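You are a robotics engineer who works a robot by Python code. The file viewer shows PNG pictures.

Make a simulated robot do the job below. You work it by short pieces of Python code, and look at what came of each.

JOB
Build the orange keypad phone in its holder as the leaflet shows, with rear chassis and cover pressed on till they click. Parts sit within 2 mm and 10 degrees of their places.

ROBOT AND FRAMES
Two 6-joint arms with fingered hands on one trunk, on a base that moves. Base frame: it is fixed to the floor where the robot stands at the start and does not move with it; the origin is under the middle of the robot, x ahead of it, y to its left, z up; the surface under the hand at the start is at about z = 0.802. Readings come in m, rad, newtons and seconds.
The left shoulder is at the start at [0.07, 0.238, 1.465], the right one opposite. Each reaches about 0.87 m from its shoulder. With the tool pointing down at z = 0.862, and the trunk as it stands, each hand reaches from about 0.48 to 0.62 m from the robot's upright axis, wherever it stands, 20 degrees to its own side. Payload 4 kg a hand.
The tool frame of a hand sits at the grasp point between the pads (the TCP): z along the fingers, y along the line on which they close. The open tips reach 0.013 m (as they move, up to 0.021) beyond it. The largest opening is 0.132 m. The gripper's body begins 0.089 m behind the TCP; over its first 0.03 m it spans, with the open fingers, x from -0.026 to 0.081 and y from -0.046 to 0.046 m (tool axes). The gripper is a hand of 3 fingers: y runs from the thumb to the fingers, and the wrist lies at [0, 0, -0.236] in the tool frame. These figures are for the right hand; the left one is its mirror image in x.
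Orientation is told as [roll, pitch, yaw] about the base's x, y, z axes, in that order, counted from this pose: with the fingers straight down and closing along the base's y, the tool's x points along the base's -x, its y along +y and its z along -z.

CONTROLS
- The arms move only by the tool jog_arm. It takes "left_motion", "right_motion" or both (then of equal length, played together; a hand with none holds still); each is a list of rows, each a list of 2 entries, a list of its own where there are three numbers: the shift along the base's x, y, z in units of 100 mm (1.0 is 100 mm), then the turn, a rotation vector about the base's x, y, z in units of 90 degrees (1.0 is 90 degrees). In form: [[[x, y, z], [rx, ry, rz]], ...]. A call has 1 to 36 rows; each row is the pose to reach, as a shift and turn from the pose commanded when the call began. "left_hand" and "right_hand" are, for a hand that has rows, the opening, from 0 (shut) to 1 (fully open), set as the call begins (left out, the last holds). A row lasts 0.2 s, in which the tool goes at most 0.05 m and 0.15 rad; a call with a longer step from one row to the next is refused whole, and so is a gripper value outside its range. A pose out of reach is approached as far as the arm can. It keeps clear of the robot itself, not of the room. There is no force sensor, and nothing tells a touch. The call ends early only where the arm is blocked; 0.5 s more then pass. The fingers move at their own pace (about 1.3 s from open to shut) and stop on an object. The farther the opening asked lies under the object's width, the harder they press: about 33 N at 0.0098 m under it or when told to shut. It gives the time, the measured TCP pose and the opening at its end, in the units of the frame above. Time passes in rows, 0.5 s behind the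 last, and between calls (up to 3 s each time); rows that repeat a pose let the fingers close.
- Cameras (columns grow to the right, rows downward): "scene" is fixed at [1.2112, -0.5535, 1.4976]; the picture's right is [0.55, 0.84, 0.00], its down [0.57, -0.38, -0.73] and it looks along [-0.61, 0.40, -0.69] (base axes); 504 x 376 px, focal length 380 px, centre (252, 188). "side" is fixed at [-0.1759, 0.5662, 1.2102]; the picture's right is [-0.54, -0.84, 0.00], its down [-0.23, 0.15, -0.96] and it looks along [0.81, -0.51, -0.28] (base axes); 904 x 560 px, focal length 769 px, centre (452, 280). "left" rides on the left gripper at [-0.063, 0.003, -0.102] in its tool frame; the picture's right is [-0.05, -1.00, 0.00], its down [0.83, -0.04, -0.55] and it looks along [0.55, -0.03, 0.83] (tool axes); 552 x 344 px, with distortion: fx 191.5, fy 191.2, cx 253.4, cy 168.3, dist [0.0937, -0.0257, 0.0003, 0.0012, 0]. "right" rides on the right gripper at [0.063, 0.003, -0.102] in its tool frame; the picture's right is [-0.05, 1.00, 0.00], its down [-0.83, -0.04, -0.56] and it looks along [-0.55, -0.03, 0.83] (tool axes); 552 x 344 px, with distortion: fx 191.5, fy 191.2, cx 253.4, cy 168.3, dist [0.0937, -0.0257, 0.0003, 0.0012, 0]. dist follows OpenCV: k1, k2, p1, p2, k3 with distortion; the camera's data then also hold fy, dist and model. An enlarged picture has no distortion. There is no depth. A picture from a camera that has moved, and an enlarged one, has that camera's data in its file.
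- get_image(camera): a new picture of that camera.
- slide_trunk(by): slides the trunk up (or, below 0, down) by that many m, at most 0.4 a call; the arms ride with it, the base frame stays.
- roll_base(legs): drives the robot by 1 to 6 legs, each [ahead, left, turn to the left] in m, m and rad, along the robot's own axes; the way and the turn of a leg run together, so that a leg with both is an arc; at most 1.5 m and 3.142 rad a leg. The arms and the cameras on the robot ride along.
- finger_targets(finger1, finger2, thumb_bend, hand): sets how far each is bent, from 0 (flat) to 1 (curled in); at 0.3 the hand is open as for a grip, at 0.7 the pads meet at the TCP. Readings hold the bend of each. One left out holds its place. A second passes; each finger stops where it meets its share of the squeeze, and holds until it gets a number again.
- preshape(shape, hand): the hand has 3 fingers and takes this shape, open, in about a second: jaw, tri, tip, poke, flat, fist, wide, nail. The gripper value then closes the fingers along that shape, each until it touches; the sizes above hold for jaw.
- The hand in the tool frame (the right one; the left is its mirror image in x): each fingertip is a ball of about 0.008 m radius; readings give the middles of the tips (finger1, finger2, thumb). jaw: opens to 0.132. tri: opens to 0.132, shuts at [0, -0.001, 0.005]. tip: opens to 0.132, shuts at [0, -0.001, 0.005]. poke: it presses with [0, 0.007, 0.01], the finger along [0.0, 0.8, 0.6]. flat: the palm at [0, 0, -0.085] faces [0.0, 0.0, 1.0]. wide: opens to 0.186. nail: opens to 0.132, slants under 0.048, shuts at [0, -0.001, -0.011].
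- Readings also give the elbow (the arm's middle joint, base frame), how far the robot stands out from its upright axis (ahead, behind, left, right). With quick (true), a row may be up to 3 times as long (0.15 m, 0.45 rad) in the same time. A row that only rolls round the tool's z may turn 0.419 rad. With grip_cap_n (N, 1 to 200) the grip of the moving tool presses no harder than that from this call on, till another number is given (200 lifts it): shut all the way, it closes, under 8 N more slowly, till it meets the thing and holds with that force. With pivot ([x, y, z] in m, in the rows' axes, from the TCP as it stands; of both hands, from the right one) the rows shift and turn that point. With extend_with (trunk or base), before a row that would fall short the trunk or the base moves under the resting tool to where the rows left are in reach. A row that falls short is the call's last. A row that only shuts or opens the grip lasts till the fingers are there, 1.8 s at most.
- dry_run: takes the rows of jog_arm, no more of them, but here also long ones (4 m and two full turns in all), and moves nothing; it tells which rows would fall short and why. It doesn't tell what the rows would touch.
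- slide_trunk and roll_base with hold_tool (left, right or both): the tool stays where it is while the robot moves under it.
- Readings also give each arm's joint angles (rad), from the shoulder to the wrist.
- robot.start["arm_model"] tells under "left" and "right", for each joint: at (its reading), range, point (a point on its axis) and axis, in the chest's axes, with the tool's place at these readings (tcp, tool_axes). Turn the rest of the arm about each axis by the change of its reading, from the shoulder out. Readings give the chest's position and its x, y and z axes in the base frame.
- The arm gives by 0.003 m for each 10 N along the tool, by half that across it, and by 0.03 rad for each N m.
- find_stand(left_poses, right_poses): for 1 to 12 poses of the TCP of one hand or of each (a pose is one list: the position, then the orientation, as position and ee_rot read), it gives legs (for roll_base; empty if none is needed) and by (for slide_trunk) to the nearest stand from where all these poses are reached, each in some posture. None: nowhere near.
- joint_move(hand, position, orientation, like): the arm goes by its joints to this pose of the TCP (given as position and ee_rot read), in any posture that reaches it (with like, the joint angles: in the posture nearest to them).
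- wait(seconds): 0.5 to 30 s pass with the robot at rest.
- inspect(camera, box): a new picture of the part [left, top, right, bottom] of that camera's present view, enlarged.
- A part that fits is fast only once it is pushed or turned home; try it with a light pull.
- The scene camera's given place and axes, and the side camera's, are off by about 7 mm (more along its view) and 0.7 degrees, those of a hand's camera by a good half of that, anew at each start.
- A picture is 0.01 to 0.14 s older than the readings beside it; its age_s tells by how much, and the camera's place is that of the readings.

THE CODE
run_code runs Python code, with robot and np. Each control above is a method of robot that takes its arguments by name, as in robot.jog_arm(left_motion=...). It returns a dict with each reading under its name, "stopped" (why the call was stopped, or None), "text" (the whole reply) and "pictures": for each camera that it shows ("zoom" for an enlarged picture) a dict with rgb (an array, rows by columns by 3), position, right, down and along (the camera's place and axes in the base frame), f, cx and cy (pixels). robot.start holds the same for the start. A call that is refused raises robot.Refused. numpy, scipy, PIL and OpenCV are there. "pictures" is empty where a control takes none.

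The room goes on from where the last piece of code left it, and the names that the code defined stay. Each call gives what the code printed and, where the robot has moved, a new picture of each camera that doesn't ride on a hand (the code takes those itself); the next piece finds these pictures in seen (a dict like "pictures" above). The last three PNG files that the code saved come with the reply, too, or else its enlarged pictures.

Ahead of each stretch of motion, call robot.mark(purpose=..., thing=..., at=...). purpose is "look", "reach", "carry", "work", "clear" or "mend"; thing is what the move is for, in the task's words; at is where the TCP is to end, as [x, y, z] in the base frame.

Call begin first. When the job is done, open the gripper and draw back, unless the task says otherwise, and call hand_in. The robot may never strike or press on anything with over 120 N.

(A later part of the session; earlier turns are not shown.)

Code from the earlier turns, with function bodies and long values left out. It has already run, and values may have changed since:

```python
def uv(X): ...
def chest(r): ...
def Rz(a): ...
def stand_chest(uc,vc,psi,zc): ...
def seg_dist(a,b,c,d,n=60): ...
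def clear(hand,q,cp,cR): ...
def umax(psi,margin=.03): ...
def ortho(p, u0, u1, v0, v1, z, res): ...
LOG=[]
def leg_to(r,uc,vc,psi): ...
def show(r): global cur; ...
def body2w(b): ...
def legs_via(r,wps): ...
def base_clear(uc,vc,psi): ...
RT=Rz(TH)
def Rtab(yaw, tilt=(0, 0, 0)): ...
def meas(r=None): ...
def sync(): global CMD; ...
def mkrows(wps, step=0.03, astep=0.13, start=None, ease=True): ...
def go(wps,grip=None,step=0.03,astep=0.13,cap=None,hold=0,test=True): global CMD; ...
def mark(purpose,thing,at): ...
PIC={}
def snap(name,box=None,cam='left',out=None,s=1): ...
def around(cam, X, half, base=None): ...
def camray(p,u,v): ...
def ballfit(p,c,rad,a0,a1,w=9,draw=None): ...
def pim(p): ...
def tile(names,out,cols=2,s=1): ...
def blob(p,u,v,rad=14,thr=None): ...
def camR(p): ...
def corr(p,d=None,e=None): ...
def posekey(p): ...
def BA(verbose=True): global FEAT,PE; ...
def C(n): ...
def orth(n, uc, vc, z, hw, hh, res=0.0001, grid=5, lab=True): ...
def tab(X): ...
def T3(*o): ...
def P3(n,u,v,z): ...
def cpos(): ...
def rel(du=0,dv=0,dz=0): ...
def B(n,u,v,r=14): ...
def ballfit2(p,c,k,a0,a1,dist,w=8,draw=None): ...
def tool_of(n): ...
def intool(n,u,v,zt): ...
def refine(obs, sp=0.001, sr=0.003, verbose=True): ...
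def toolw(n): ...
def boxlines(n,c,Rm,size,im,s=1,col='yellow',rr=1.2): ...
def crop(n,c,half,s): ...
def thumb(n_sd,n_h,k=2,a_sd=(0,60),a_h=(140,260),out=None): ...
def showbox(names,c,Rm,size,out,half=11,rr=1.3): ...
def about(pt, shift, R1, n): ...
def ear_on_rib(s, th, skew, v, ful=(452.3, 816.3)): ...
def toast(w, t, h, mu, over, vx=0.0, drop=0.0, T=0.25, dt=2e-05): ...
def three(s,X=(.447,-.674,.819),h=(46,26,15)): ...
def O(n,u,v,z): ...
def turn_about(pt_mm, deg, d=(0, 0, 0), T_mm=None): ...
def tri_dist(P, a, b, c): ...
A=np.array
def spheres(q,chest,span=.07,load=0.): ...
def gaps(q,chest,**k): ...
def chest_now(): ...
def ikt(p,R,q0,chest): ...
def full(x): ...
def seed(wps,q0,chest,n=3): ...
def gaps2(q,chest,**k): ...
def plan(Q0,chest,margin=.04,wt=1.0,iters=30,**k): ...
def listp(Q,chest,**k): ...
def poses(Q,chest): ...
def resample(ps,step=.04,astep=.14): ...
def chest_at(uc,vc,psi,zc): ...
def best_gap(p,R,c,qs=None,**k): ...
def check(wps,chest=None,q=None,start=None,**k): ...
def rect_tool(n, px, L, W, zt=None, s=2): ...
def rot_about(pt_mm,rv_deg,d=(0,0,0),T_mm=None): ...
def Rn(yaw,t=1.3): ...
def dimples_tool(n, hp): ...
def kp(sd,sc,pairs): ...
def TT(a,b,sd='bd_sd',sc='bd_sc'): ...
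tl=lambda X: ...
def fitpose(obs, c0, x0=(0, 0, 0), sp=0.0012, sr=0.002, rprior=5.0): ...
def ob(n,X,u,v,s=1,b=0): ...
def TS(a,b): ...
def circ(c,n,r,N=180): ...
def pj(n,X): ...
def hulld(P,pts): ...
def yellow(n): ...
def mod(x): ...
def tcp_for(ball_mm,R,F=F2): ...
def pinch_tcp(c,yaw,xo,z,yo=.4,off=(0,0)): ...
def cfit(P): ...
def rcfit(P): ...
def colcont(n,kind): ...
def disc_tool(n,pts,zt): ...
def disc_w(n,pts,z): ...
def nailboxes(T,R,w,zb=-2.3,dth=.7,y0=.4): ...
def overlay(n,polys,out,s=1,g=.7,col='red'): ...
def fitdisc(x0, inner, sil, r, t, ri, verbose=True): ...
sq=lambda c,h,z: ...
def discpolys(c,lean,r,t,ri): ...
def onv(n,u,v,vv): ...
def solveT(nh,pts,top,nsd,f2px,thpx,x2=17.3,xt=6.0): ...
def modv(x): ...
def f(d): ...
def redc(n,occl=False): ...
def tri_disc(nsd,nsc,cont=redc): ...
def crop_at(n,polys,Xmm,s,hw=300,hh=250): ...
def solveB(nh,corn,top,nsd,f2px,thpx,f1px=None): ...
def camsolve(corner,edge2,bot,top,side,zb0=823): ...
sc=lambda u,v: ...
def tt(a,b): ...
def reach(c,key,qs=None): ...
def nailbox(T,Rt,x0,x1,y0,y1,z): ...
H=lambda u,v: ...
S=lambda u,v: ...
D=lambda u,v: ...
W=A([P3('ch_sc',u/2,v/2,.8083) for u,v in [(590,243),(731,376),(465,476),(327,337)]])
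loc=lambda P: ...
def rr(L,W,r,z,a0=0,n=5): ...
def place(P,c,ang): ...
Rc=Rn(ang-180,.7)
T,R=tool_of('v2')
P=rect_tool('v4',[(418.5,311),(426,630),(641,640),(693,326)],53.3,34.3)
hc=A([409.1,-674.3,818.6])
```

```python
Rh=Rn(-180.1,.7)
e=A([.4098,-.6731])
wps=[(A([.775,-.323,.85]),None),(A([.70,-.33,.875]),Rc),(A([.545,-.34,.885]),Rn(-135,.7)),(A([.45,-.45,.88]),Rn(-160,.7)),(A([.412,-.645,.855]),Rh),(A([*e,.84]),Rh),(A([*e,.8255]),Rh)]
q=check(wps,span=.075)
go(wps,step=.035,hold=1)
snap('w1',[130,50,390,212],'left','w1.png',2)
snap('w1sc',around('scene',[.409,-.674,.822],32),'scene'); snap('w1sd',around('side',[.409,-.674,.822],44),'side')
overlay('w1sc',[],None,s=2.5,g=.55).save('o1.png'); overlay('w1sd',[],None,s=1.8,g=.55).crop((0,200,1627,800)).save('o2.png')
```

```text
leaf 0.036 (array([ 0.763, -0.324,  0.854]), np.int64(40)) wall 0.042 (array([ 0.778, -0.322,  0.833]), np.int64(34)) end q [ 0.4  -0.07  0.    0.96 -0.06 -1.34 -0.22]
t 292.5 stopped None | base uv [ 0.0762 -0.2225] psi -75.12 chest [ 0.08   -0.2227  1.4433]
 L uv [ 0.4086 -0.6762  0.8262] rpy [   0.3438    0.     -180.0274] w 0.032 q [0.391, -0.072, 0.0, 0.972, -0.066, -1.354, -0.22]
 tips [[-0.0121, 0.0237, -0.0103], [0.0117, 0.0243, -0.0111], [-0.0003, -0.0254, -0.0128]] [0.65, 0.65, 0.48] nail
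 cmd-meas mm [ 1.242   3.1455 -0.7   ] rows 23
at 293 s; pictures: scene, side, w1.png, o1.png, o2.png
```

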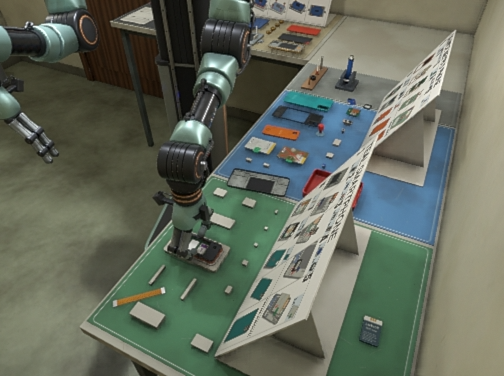

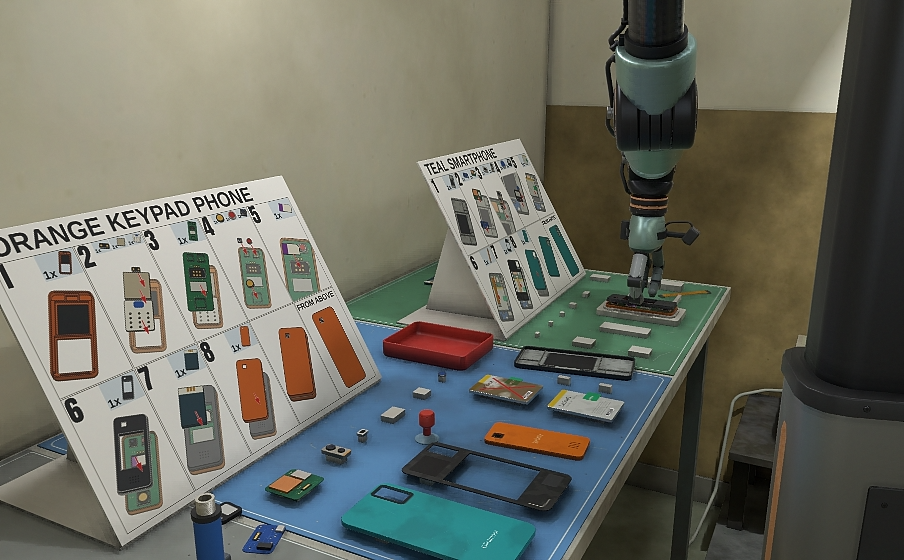

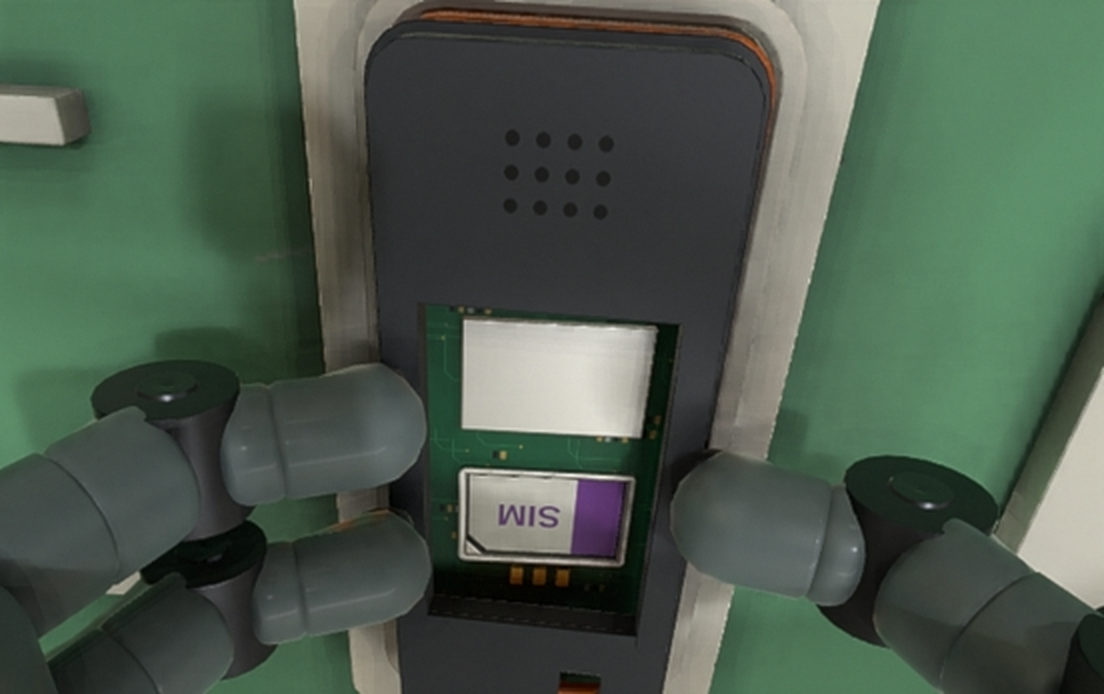

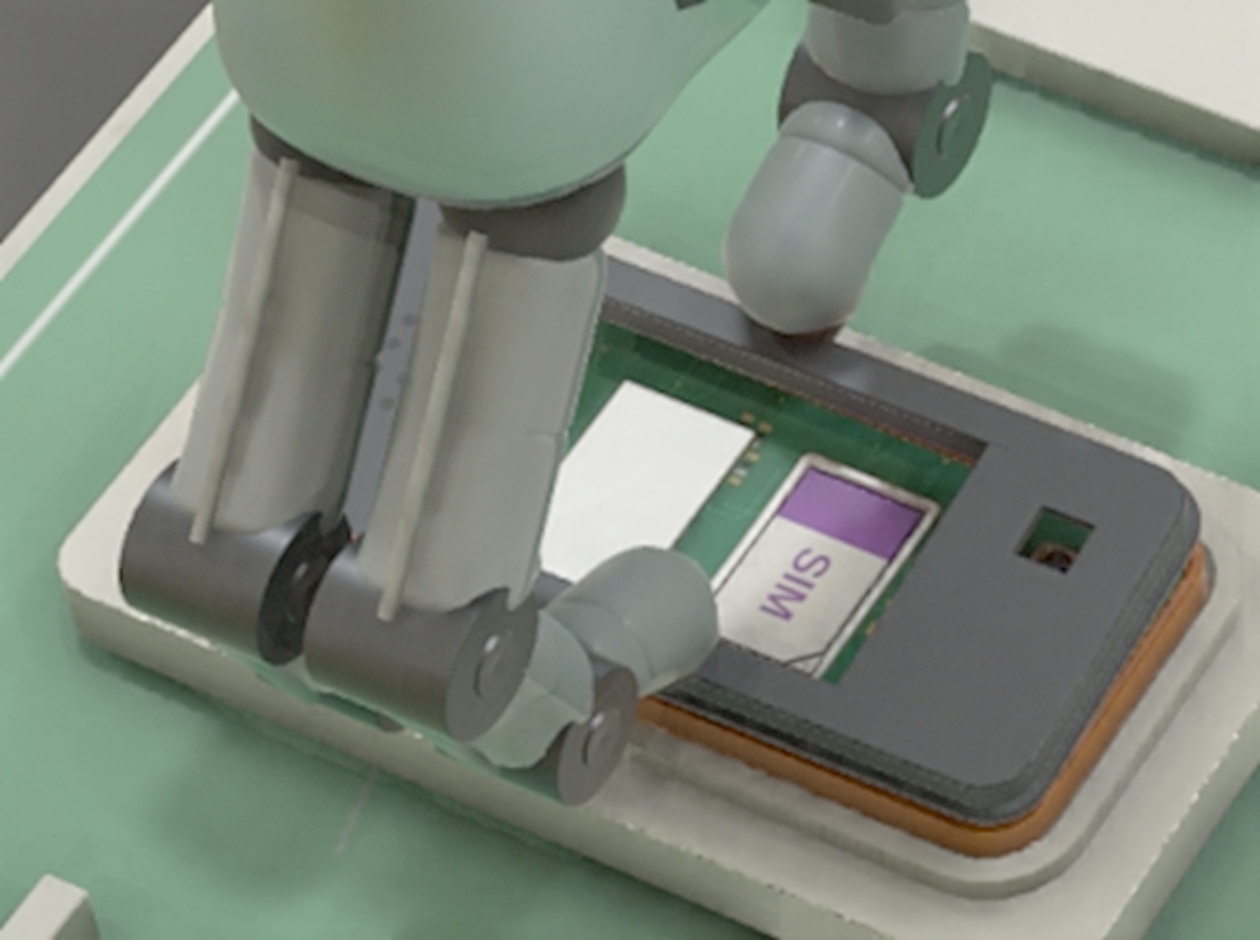

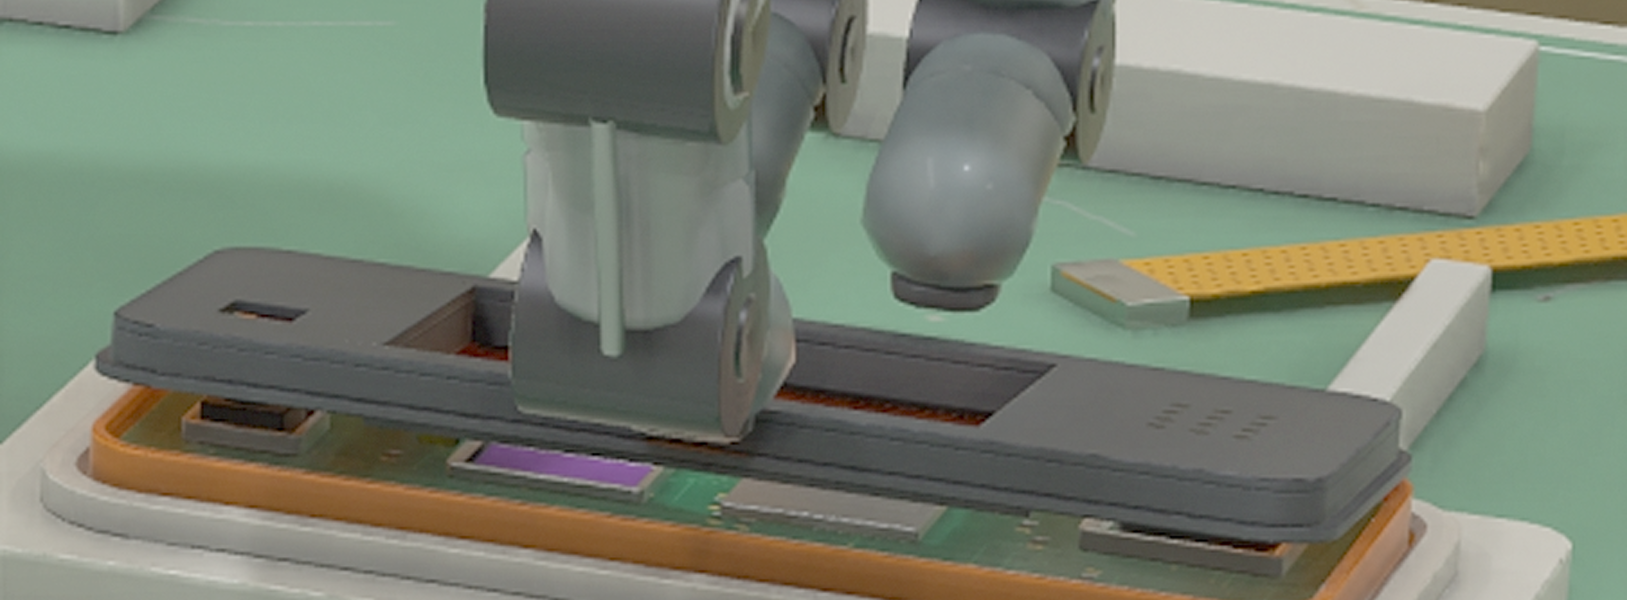

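```python
WM={'pp':(29.65,17.2,0),'pm':(29.65,-17.2,0),'mp':(-23.65,17.2,0),'mm':(-23.65,-17.2,0)}
c0=A([409.1,-674.3,824.]); Mw=lambda k:c0+A(WM[k])
Sd=lambda u,v:('w1sd',u/1.8,(v+200)/1.8); Sc=lambda u,v:('w1sc',u/2.5,v/2.5)
print(T3(Sd(386,345),Sc(990,441)),T3(Sd(474,287),Sc(838,685)))
obs=[('w1sd',Mw('pp'),386/1.8,545/1.8),('w1sd',Mw('pm'),474/1.8,487/1.8),('w1sd',Mw('mm'),1057/1.8,565/1.8),('w1sc',Mw('pp'),990/2.5,441/2.5),('w1sc',Mw('pm'),838/2.5,685/2.5),
('w1',Mw('mm'),417/2,303/2),('w1',Mw('mp'),683/2,324/2),('w1',Mw('pp'),636/2,635/2),('w1',Mw('pm'),427/2,614/2),
('w1',c0+[-44.7,-5.45,0],512/2,138/2),('w1',c0+[-44.7,5.45,0],606/2,144/2),
('w1',A([415.6,-661.0,818.45]),632/2,479/2,1),('w1',A([432.35,-687.65,818.45]),461/2,557/2,1),('w1',A([415.6,-687.9,818.45]),461/2,470/2,1)]
F=fitpose(obs,c0,x0=(0,0,4))
T,R=tool_of('w1'); print('tool',RT.T@T*1000+RT.T@PE[posekey(PIC['w1'])][:3]*1000,cpos()*1000)
for k in WM: print(k,F(Mw(k)).round(2))
print('flange bottoms',[F(c0+A(p)).round(1) for p in [(50,23.5,-5.4),(-50,23.5,-5.4),(50,-23.5,-5.4),(-50,-23.5,-5.4)]])
print([ (l['time'],l['left_width']) for l in LOG[-3:]])
```

```text
(array([ 438.55, -657.17,  829.81]), array([0.1, 0.1])) (array([ 439.06, -691.6 ,  826.01]), array([0.09, 0.09]))
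centre [ 409.22 -675.23  827.66] rot deg [ 6.22 -0.31  0.77] res 1.9 0.83
tool [ 409.5938 -674.3216  826.522 ] [ 409.8 -673.1  825.5]
pp [ 438.63 -657.74  829.71]
pm [ 439.11 -691.93  825.98]
mp [ 385.34 -658.44  829.38]
mm [ 385.81 -692.63  825.65]
flange bottoms [array([ 458.9, -650.6,  825.1]), array([ 358.9, -651.9,  824.5]), array([ 459.6, -697.3,  820.1]), array([ 359.6, -698.7,  819.4])]
[(286.5, 0.0389), (287.5, 0.038), (292.5, 0.032)]
at 293 s; pictures: none, as the robot has not moved
```

```python
mark('mend','rear chassis',rel(-.4,-.3,-6))
go([(rel(0,0,0),None),(rel(-.4,-.3,-2.5),None)],grip=.345,hold=1)
snap('w2',[130,50,390,212],'left','w2.png',2)
snap('w2sc',around('scene',[.409,-.674,.822],32),'scene'); snap('w2sd',around('side',[.409,-.674,.822],44),'side')
overlay('w2sc',[],None,s=2.5,g=.55).save('o1.png'); overlay('w2sd',[],None,s=1.8,g=.55).crop((0,200,1627,900)).save('o2.png')
```

```text
t 294.1 stopped None | base uv [ 0.0762 -0.2225] psi -75.12 chest [ 0.08   -0.2229  1.4433]
 L uv [ 0.4077 -0.6753  0.8245] rpy [   0.3438    0.     -180.0274] w 0.0472 q [0.394, -0.072, 0.0, 0.96, -0.066, -1.346, -0.22]
 tips [[-0.0119, 0.0305, -0.0115], [0.0125, 0.0308, -0.0112], [0.0006, -0.0326, -0.0127]] [0.6, 0.6, 0.42] nail
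 cmd-meas mm [ 1.6713  1.8904 -1.5   ] rows 3
at 294 s; pictures: scene, side, w2.png, o1.png, o2.png
```

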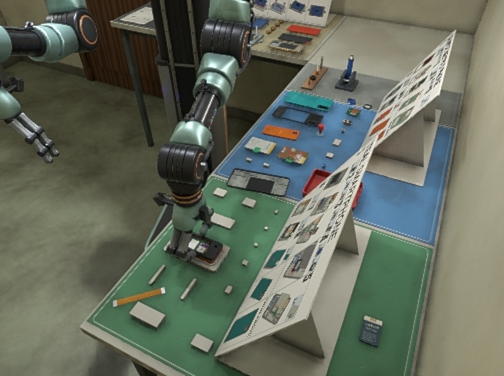

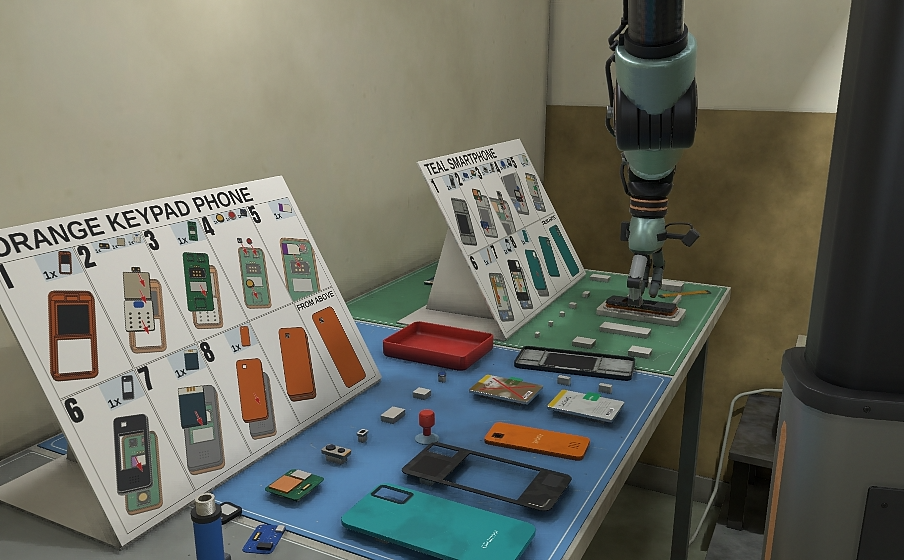

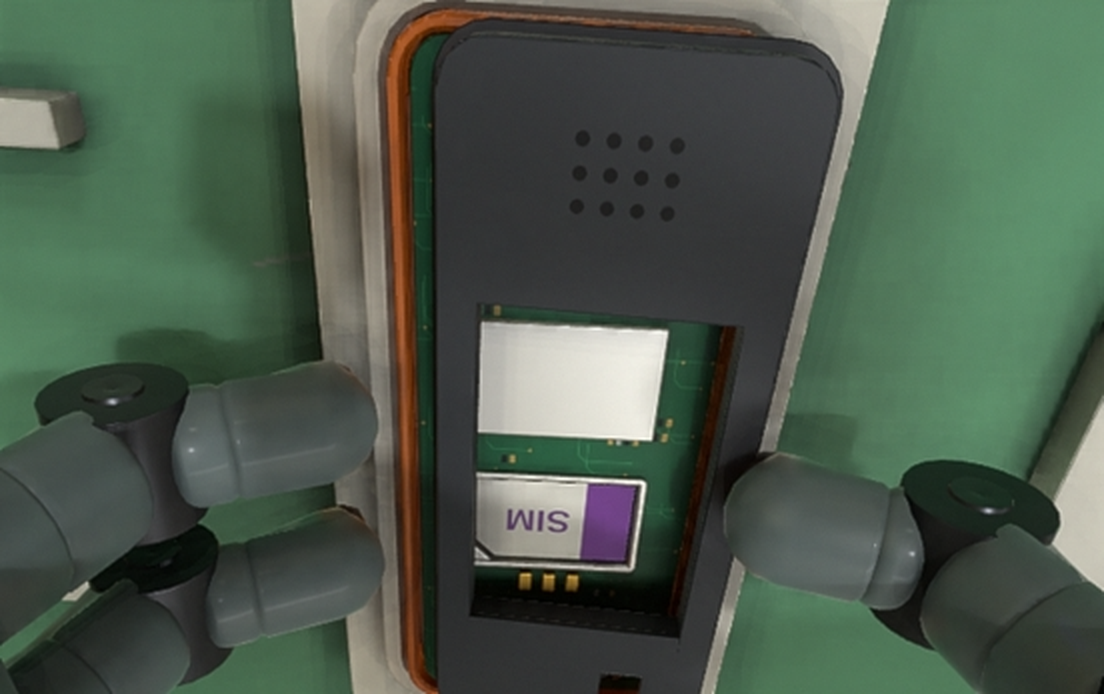

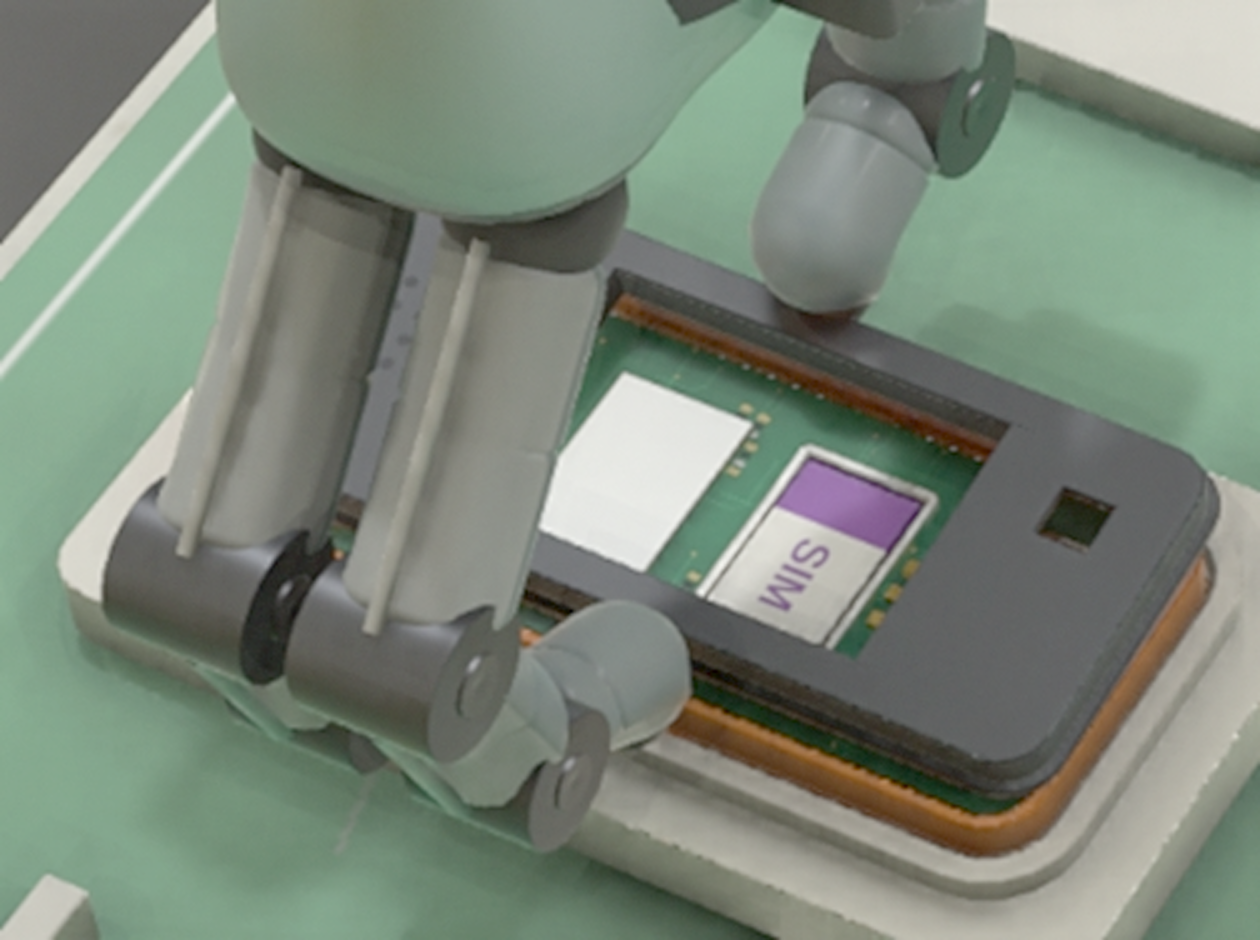

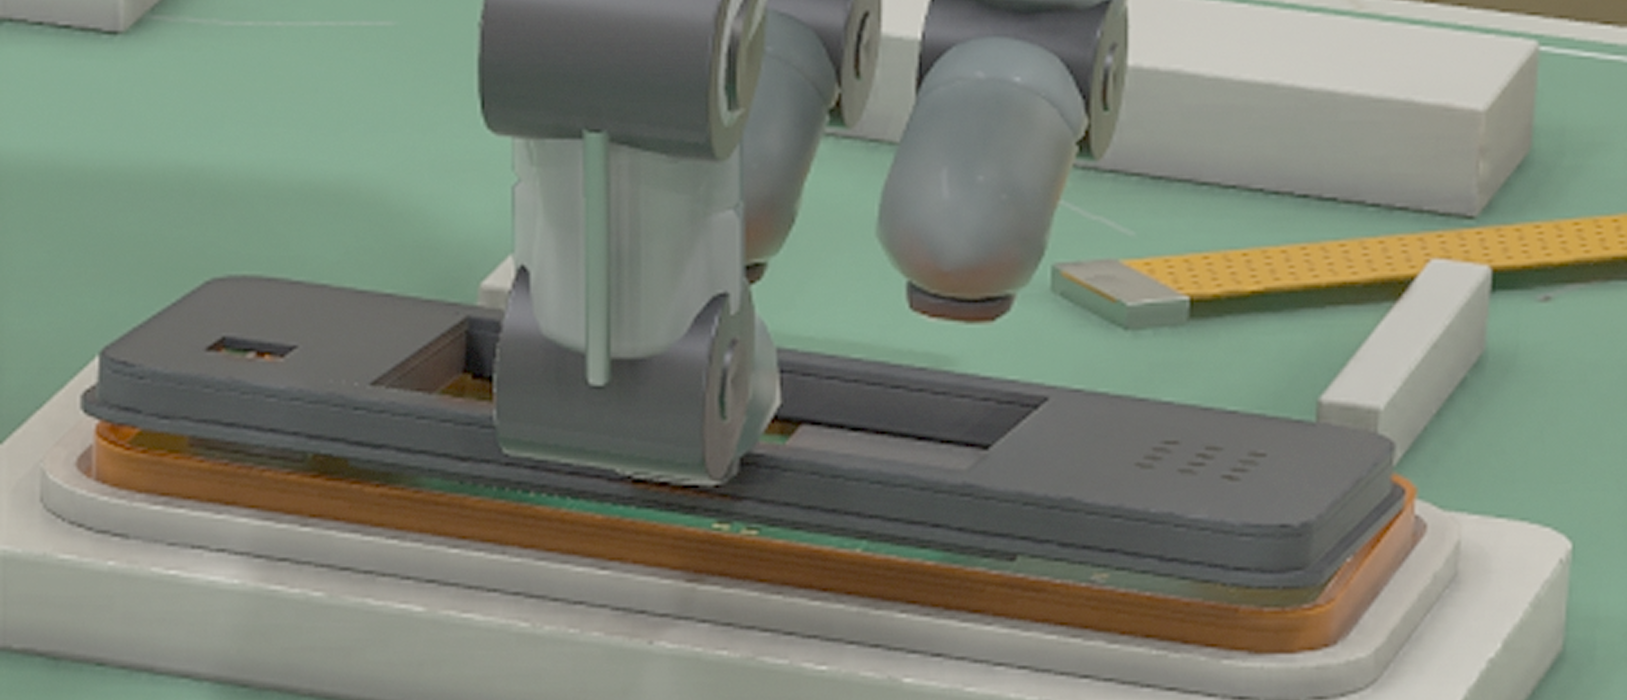

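```python
obs=[('w2sd',Mw('pp'),371/1.8,586/1.8),('w2sd',Mw('pm'),467/1.8,516/1.8),('w2sd',Mw('mm'),1049/1.8,597/1.8),('w2sd',Mw('mp'),968/1.8,670/1.8),('w2sc',Mw('pp'),1012/2.5,423/2.5),('w2sc',Mw('pm'),858/2.5,658/2.5),('w2sc',Mw('mp'),616/2.5,268/2.5),
('w2',Mw('mm'),477/2,303/2),('w2',Mw('mp'),744/2,326/2),('w2',Mw('pp'),680/2,637/2),('w2',Mw('pm'),470/2,614/2),
('w2',c0+[-44.7,-5.45,0],582/2,138/2),('w2',c0+[-44.7,5.45,0],677/2,146/2),
('w2',A([415.6,-661.0,818.45]),643/2,482/2,1)]
F=fitpose(obs,c0,x0=(0,5,4))
T,R=tool_of('w2'); Tt=RT.T@T*1000+RT.T@PE[posekey(PIC['w2'])][:3]*1000; print('tool',Tt,cpos()*1000)
for k in WM: print(k,F(Mw(k)).round(2))
print('lip bottoms',[F(c0+A(p)).round(1) for p in [(50,21.7,-6.7),(-50,21.7,-6.7),(50,-21.7,-6.7),(-50,-21.7,-6.7)]])
print('top edge at thumb',F(c0+[0,22.3,0]).round(2))
th=Tt+RT.T@R@A([0.3,-32.6,-12.7]); print('thumb ball',th)
snap('w2z',[275,150,335,188],'left'); overlay('w2z',[],'o1.png',s=2,g=.5)
snap('w2scz',around('scene',[.409,-.648,.828],12),'scene'); overlay('w2scz',[],'o2.png',s=2,g=.5)
snap('w2sdz',around('side',[.409,-.648,.826],20),'side'); overlay('w2sdz',[],'o3.png',s=1,g=.5)
```

```text
centre [ 408.69 -669.49  825.86] rot deg [ 4.62 -0.22 -0.07] res 2.1 0.78
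tool [ 409.4021 -676.0382  824.7629] [ 409.4 -673.4  823. ]
pp [ 438.36 -652.39  827.36]
pm [ 438.32 -686.67  824.59]
mp [ 385.06 -652.31  827.16]
mm [ 385.03 -686.6   824.39]
lip bottoms [array([ 458.7, -647.4,  821.1]), array([ 358.7, -647.2,  820.7]), array([ 458.7, -690.6,  817.6]), array([ 358.7, -690.5,  817.2])]
top edge at thumb [ 408.72 -647.26  827.66]
thumb ball [ 409.7141 -643.3781  837.3071]
at 294 s; pictures: o1.png, o2.png, o3.png
```

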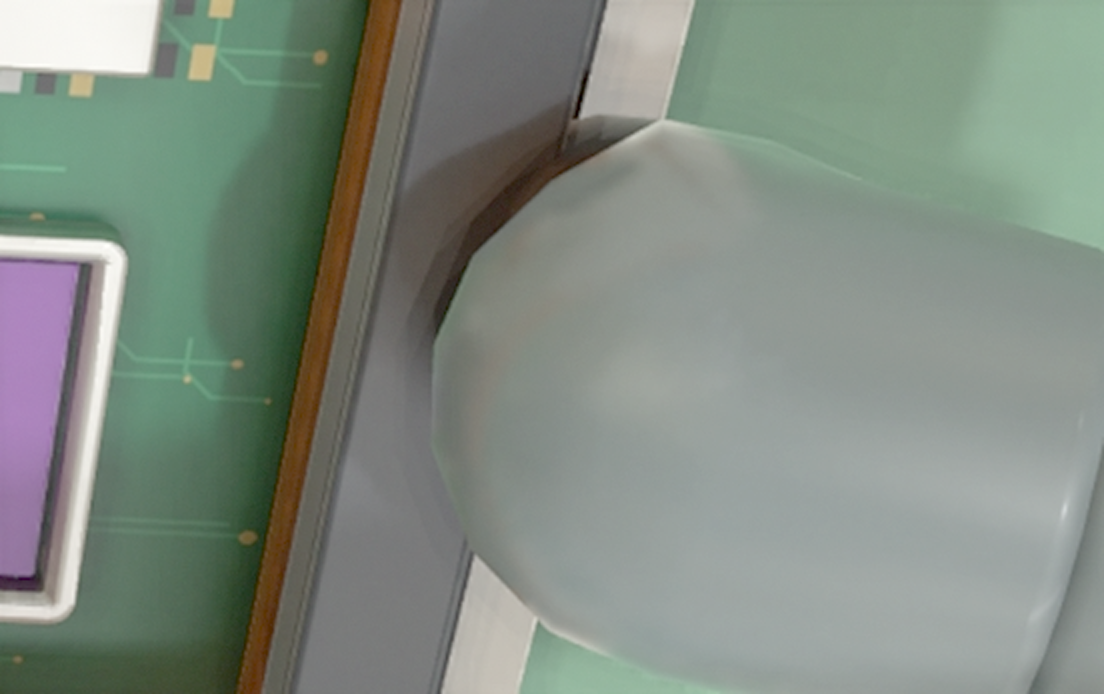

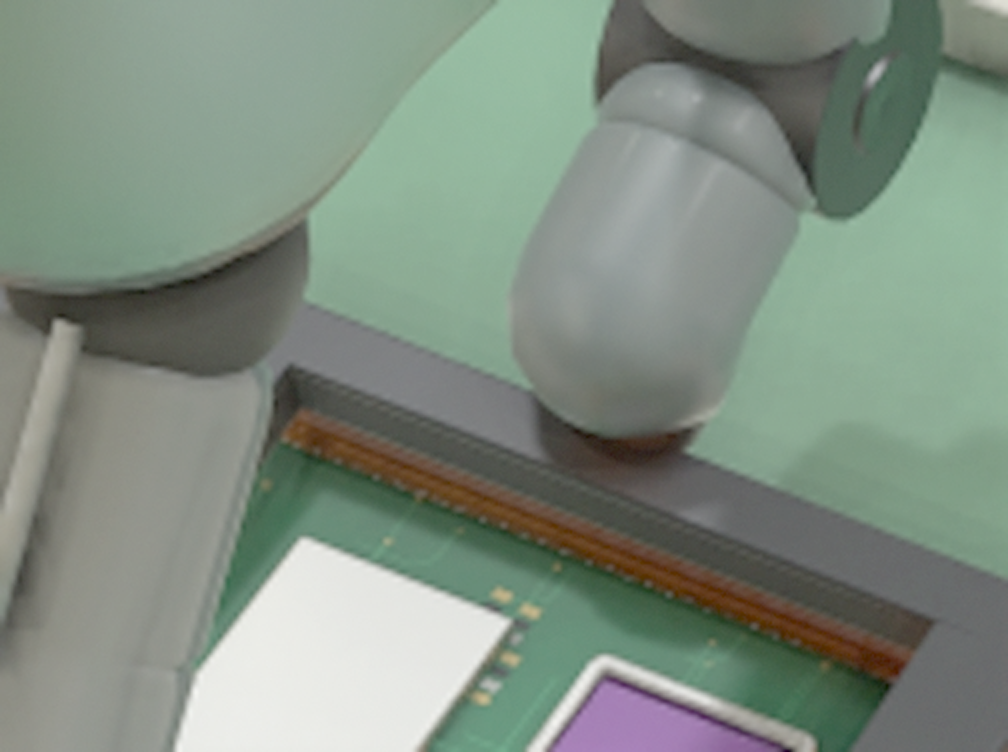

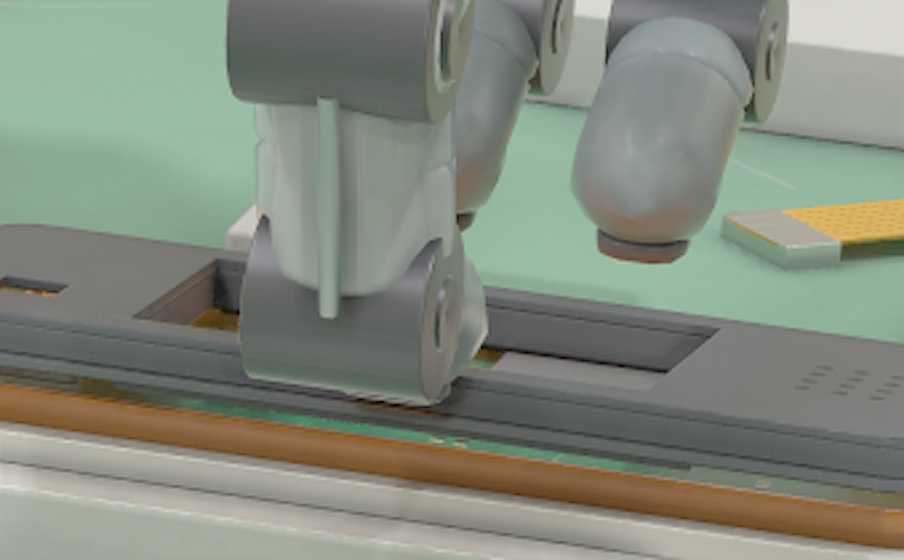

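```python
def camC(n): return C(n)
# ball centres from outlines
print('thumb cap now',T3(('w2sd',728/1.8,577/1.8),('w2',981/2,495/2)))
print('thumb cap w1',T3(('w1sd',743/1.8,536/1.8),('w1',920/2,490/2)))
print('f1 cap now',T3(('w2sd',1109/1.8,277/1.8),('w2',113/2,391/2)))
print('f1 cap w1',T3(('w1sd',1096/1.8,270/1.8),('w1',166/2,388/2)))
print('SIM socket now',T3(('w2sc',808/2.5,450/2.5),('w2',643/2,482/2)),P3('w2sc',808/2.5,450/2.5,.81845),P3('w1sc',808/2.5,458/2.5,.81845))
print('f1 nail bottom',[onv('w2sdz',643,262,vv) for vv in (-699,-700,-701)])
print('ball thumb scene',[P3('w2scz',627/2,325/2,z) for z in (.834,.835,.836,.837,.838)])
print('ball thumb hand',[P3('w2z',700/2,400/2,z) for z in (.834,.835,.836,.837,.838)])
polys=[F(c0+rr(109.6,44.6,5.5,0)),F(c0+rr(112,47,7,-4.3)),F(c0+rr(112,47,7,-5.4))]
overlay('w2sdz',polys,None,s=2,g=.5).crop((200,400,1500,1000)).save('o3.png')
```

```text
thumb cap now (array([ 399.89, -622.82,  841.72]), array([0.03, 0.03]))
thumb cap w1 (array([ 399.97, -628.86,  843.63]), array([0.23, 0.23]))
f1 cap now (array([ 389.93, -726.77,  843.78]), array([0.09, 0.09]))
f1 cap w1 (array([ 389.26, -718.55,  846.47]), array([0.2, 0.2]))
SIM socket now (array([ 414.89, -660.4 ,  818.62]), array([0.32, 0.32])) [ 414.86 -659.94  818.45] [ 415.47 -660.94  818.45]
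f1 nail bottom [array([ 396.04, -699.  ,  826.76]), array([ 396.25, -700.  ,  826.46]), array([ 396.46, -701.  ,  826.16])]
ball thumb scene [array([ 408.41, -643.09,  834.  ]), array([ 408.93, -643.76,  835.  ]), array([ 409.46, -644.44,  836.  ]), array([ 409.99, -645.12,  837.  ]), array([ 410.52, -645.8 ,  838.  ])]
ball thumb hand [array([ 410.01, -643.37,  834.  ]), array([ 409.33, -643.76,  835.  ]), array([ 408.65, -644.16,  836.  ]), array([ 407.98, -644.56,  837.  ]), array([ 407.3 , -644.95,  838.  ])]
at 294 s; pictures: o3.png
```

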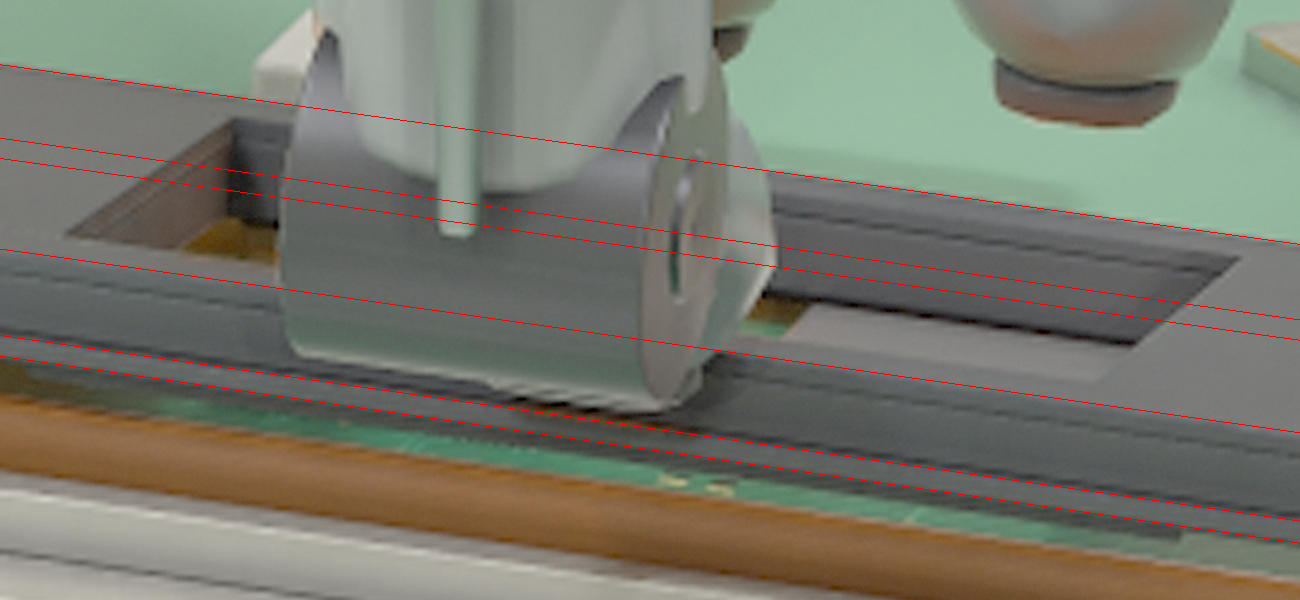

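```python
go([(rel(0,1.6,0),None)],grip=.25,cap=4,hold=3)
def look(k,hb=[130,50,390,212]):
    snap(k,hb,'left',k+'.png',2)
    snap(k+'sc',BSC,'scene'); snap(k+'sd',BSD,'side')
    overlay(k+'sc',[],None,s=2.5,g=.55).save('o1.png'); overlay(k+'sd',[],None,s=1.8,g=.55).crop((0,200,1627,900)).save('o2.png')
BSC=around('scene',[.409,-.674,.822],32); BSD=around('side',[.409,-.674,.822],44)
look('w3')
```

```text
t 295.7 stopped None | base uv [ 0.0762 -0.2225] psi -75.12 chest [ 0.08   -0.2226  1.4433]
 L uv [ 0.4086 -0.6728  0.8242] rpy [   0.3438    0.     -180.0274] w 0.0351 q [0.386, -0.07, 0.0, 0.97, -0.066, -1.349, -0.22]
 tips [[-0.0118, 0.0257, -0.0119], [0.0116, 0.0248, -0.0118], [-0.0004, -0.0257, -0.0124]] [0.65, 0.65, 0.48] nail
 cmd-meas mm [ 0.7782  0.9979 -1.2   ] rows 4
at 296 s; pictures: scene, side, w3.png, o1.png, o2.png
```

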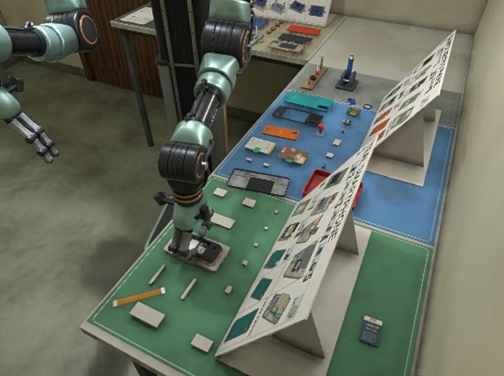

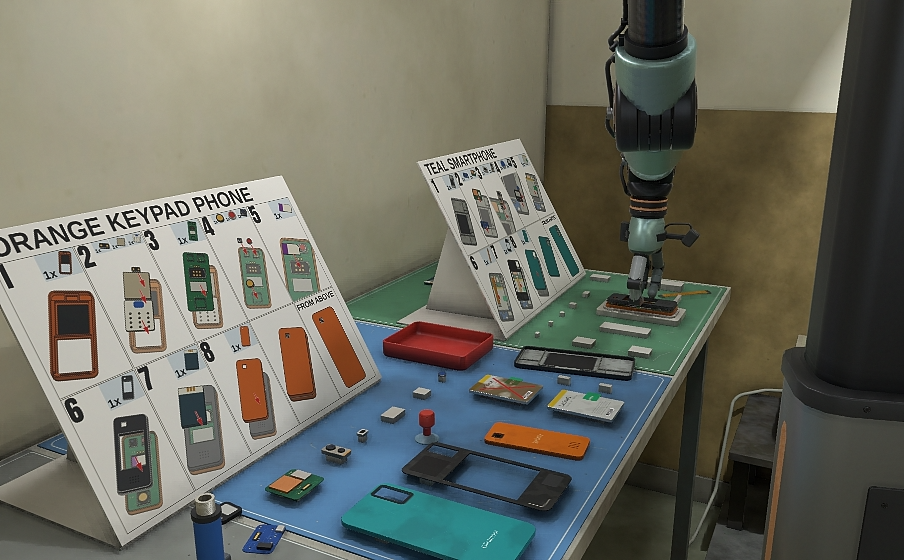

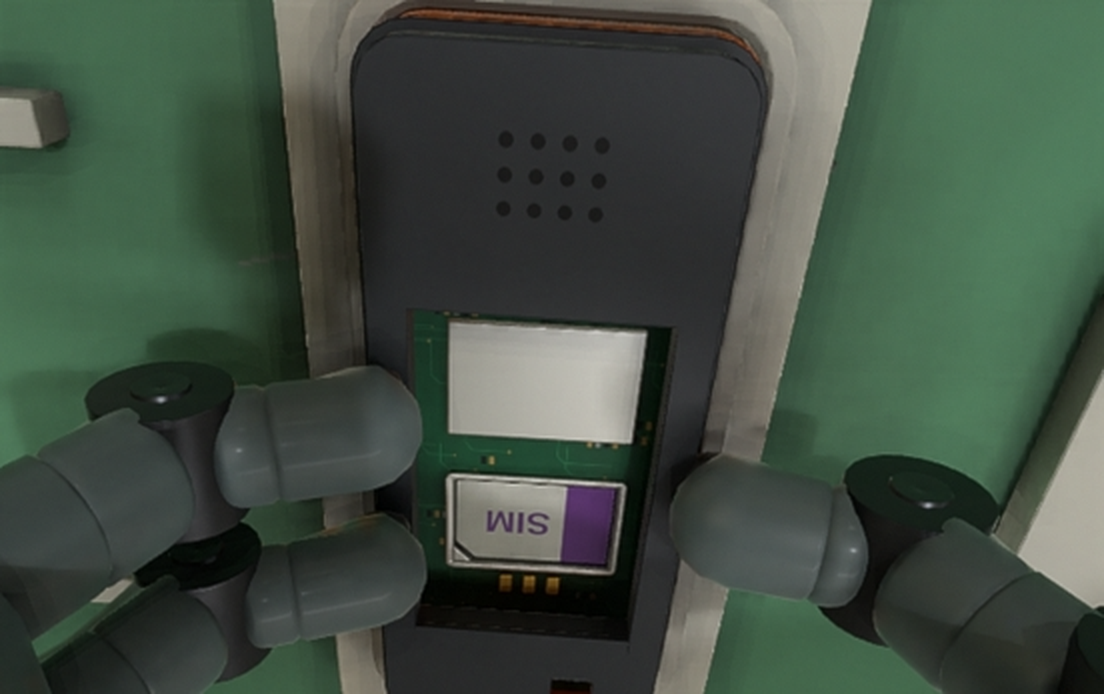

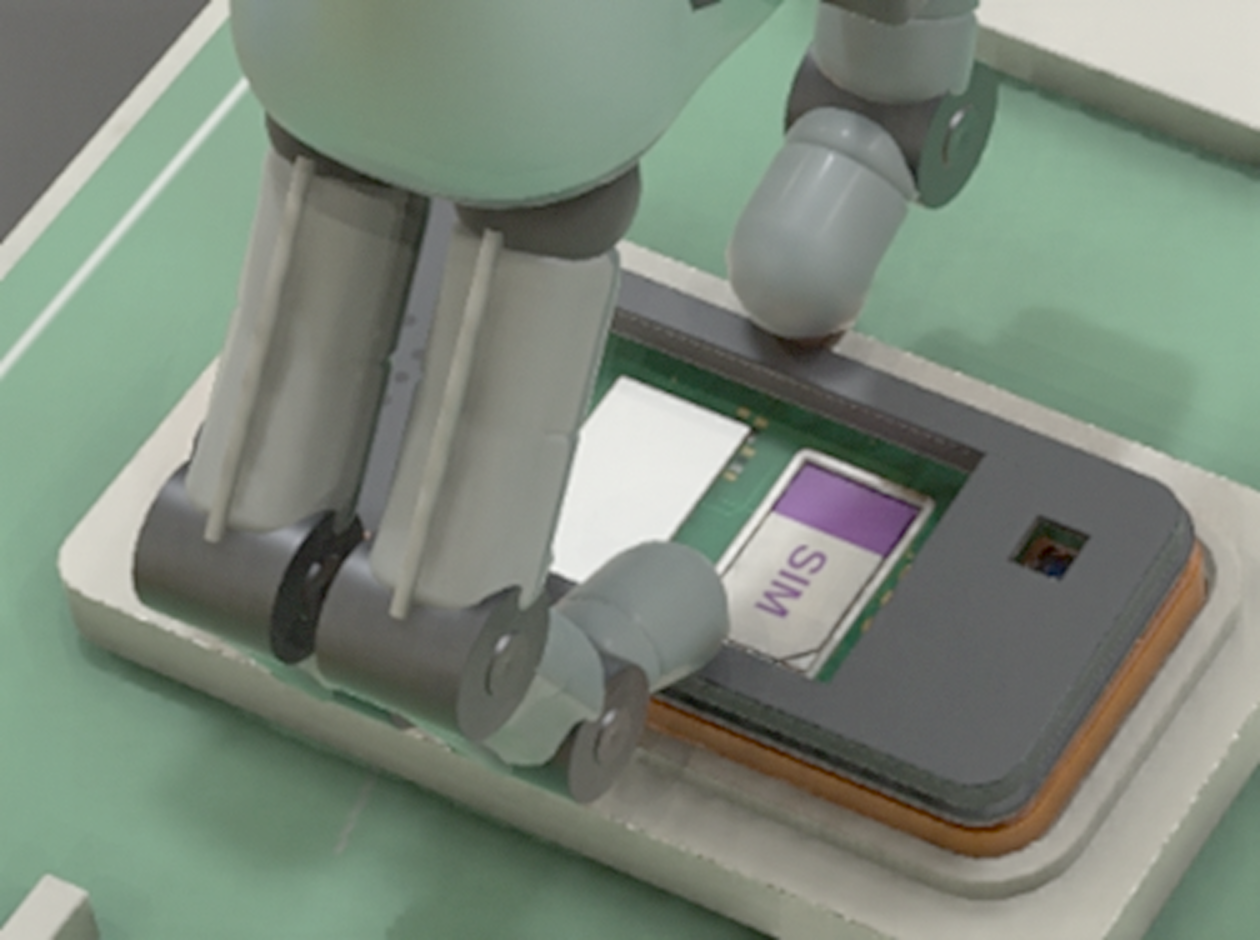

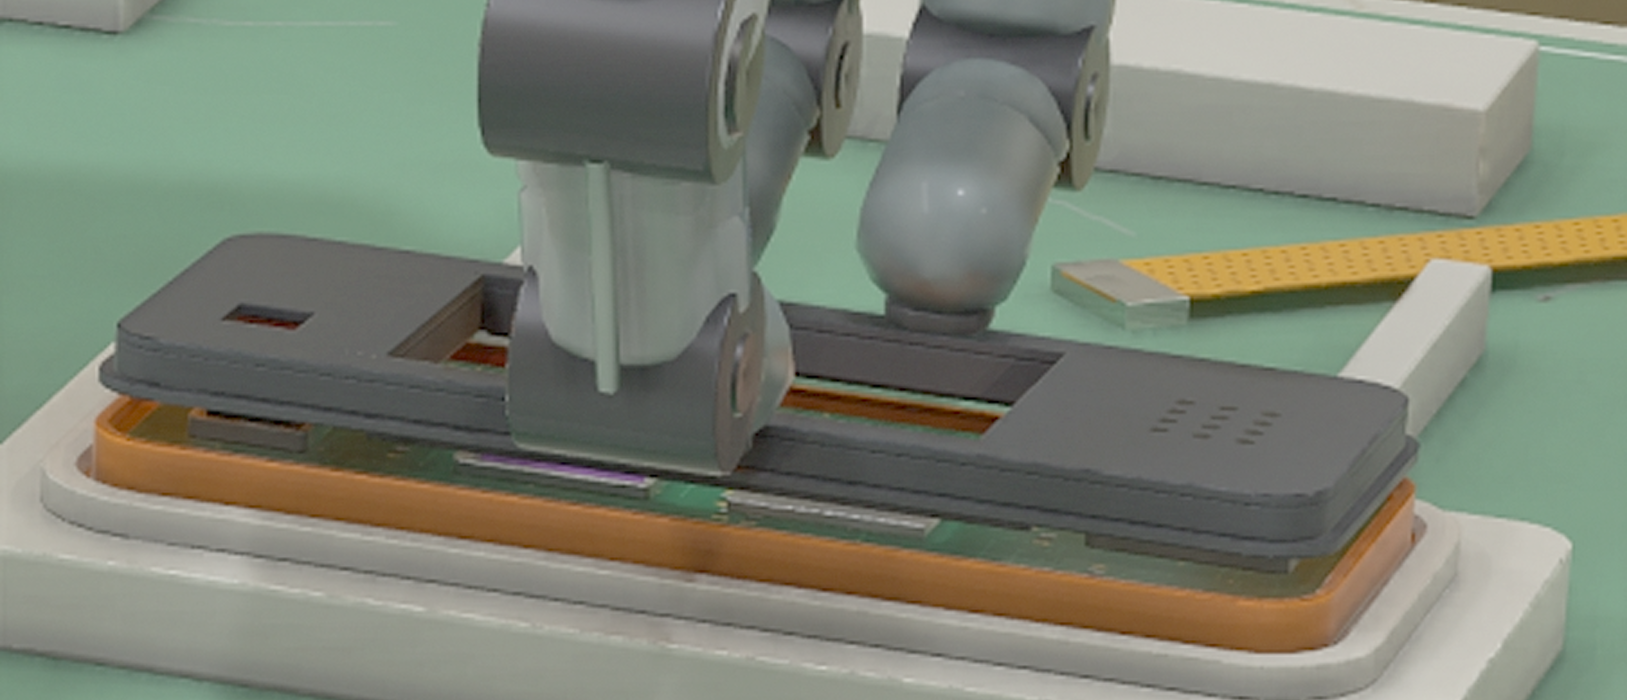

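```python
obs=[('w3sd',Mw('pp'),388/1.8,556/1.8),('w3sd',Mw('pm'),481/1.8,475/1.8),('w3sd',Mw('mm'),1065/1.8,553/1.8),('w3sd',Mw('mp'),984/1.8,637/1.8),('w3sc',Mw('pp'),985/2.5,453/2.5),('w3sc',Mw('pm'),833/2.5,683/2.5),
('w3',Mw('mm'),407/2,308/2),('w3',Mw('mp'),678/2,327/2),('w3',Mw('pp'),629/2,641/2),('w3',Mw('pm'),415/2,625/2),
('w3',c0+[-44.7,-5.45,0],506/2,139/2),('w3',c0+[-44.7,5.45,0],602/2,146/2)]
F=fitpose(obs,c0,x0=(0,0,4))
T,R=tool_of('w3'); Tt=RT.T@T*1000+RT.T@PE[posekey(PIC['w3'])][:3]*1000; print('tool',Tt,cpos()*1000)
print('lip bottoms',[F(c0+A(p)).round(1) for p in [(50,21.7,-6.7),(-50,21.7,-6.7),(50,-21.7,-6.7),(-50,-21.7,-6.7)]])
print('socket',[P3('w3',u/2,v/2,.81845) for u,v in [(624,485),(449,477),(448,563),(613,571)]],P3('w3sc',806/2.5,454/2.5,.81845))
hc=A([408.7,-673.7,818.6])
polys=[place(rr(112,47,7,0),hc,0)]
overlay('w3sd',polys+[F(c0+rr(112,47,7,-5.4))],None,s=1.8,g=.55).crop((0,380,1627,900)).save('o2.png')
overlay('w3sc',polys+[F(c0+rr(112,47,7,-4.3))],None,s=4,g=.55).crop((1100,600,2016,1450)).save('o1.png')
overlay('w3',polys+[F(c0+rr(112,47,7,-4.3))],None,s=5,g=.55).crop((800,0,2000,500)).save('o3.png')
```

```text
centre [ 408.77 -675.24  827.76] rot deg [ 2.67 -0.09  0.15] res 2.0 0.8
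tool [ 409.3684 -673.0918  824.3986] [ 409.4 -671.8  823. ]
lip bottoms [array([ 458.7, -653.1,  822.2]), array([ 358.7, -653.4,  822. ]), array([ 458.8, -696.5,  820.1]), array([ 358.8, -696.7,  820. ])]
socket [array([ 415.24, -660.67,  818.45]), array([ 415.25, -688.02,  818.45]), array([ 432.21, -688.25,  818.45]), array([ 432.36, -660.59,  818.45])] [ 414.95 -660.54  818.45]
at 296 s; pictures: o2.png, o1.png, o3.png
```

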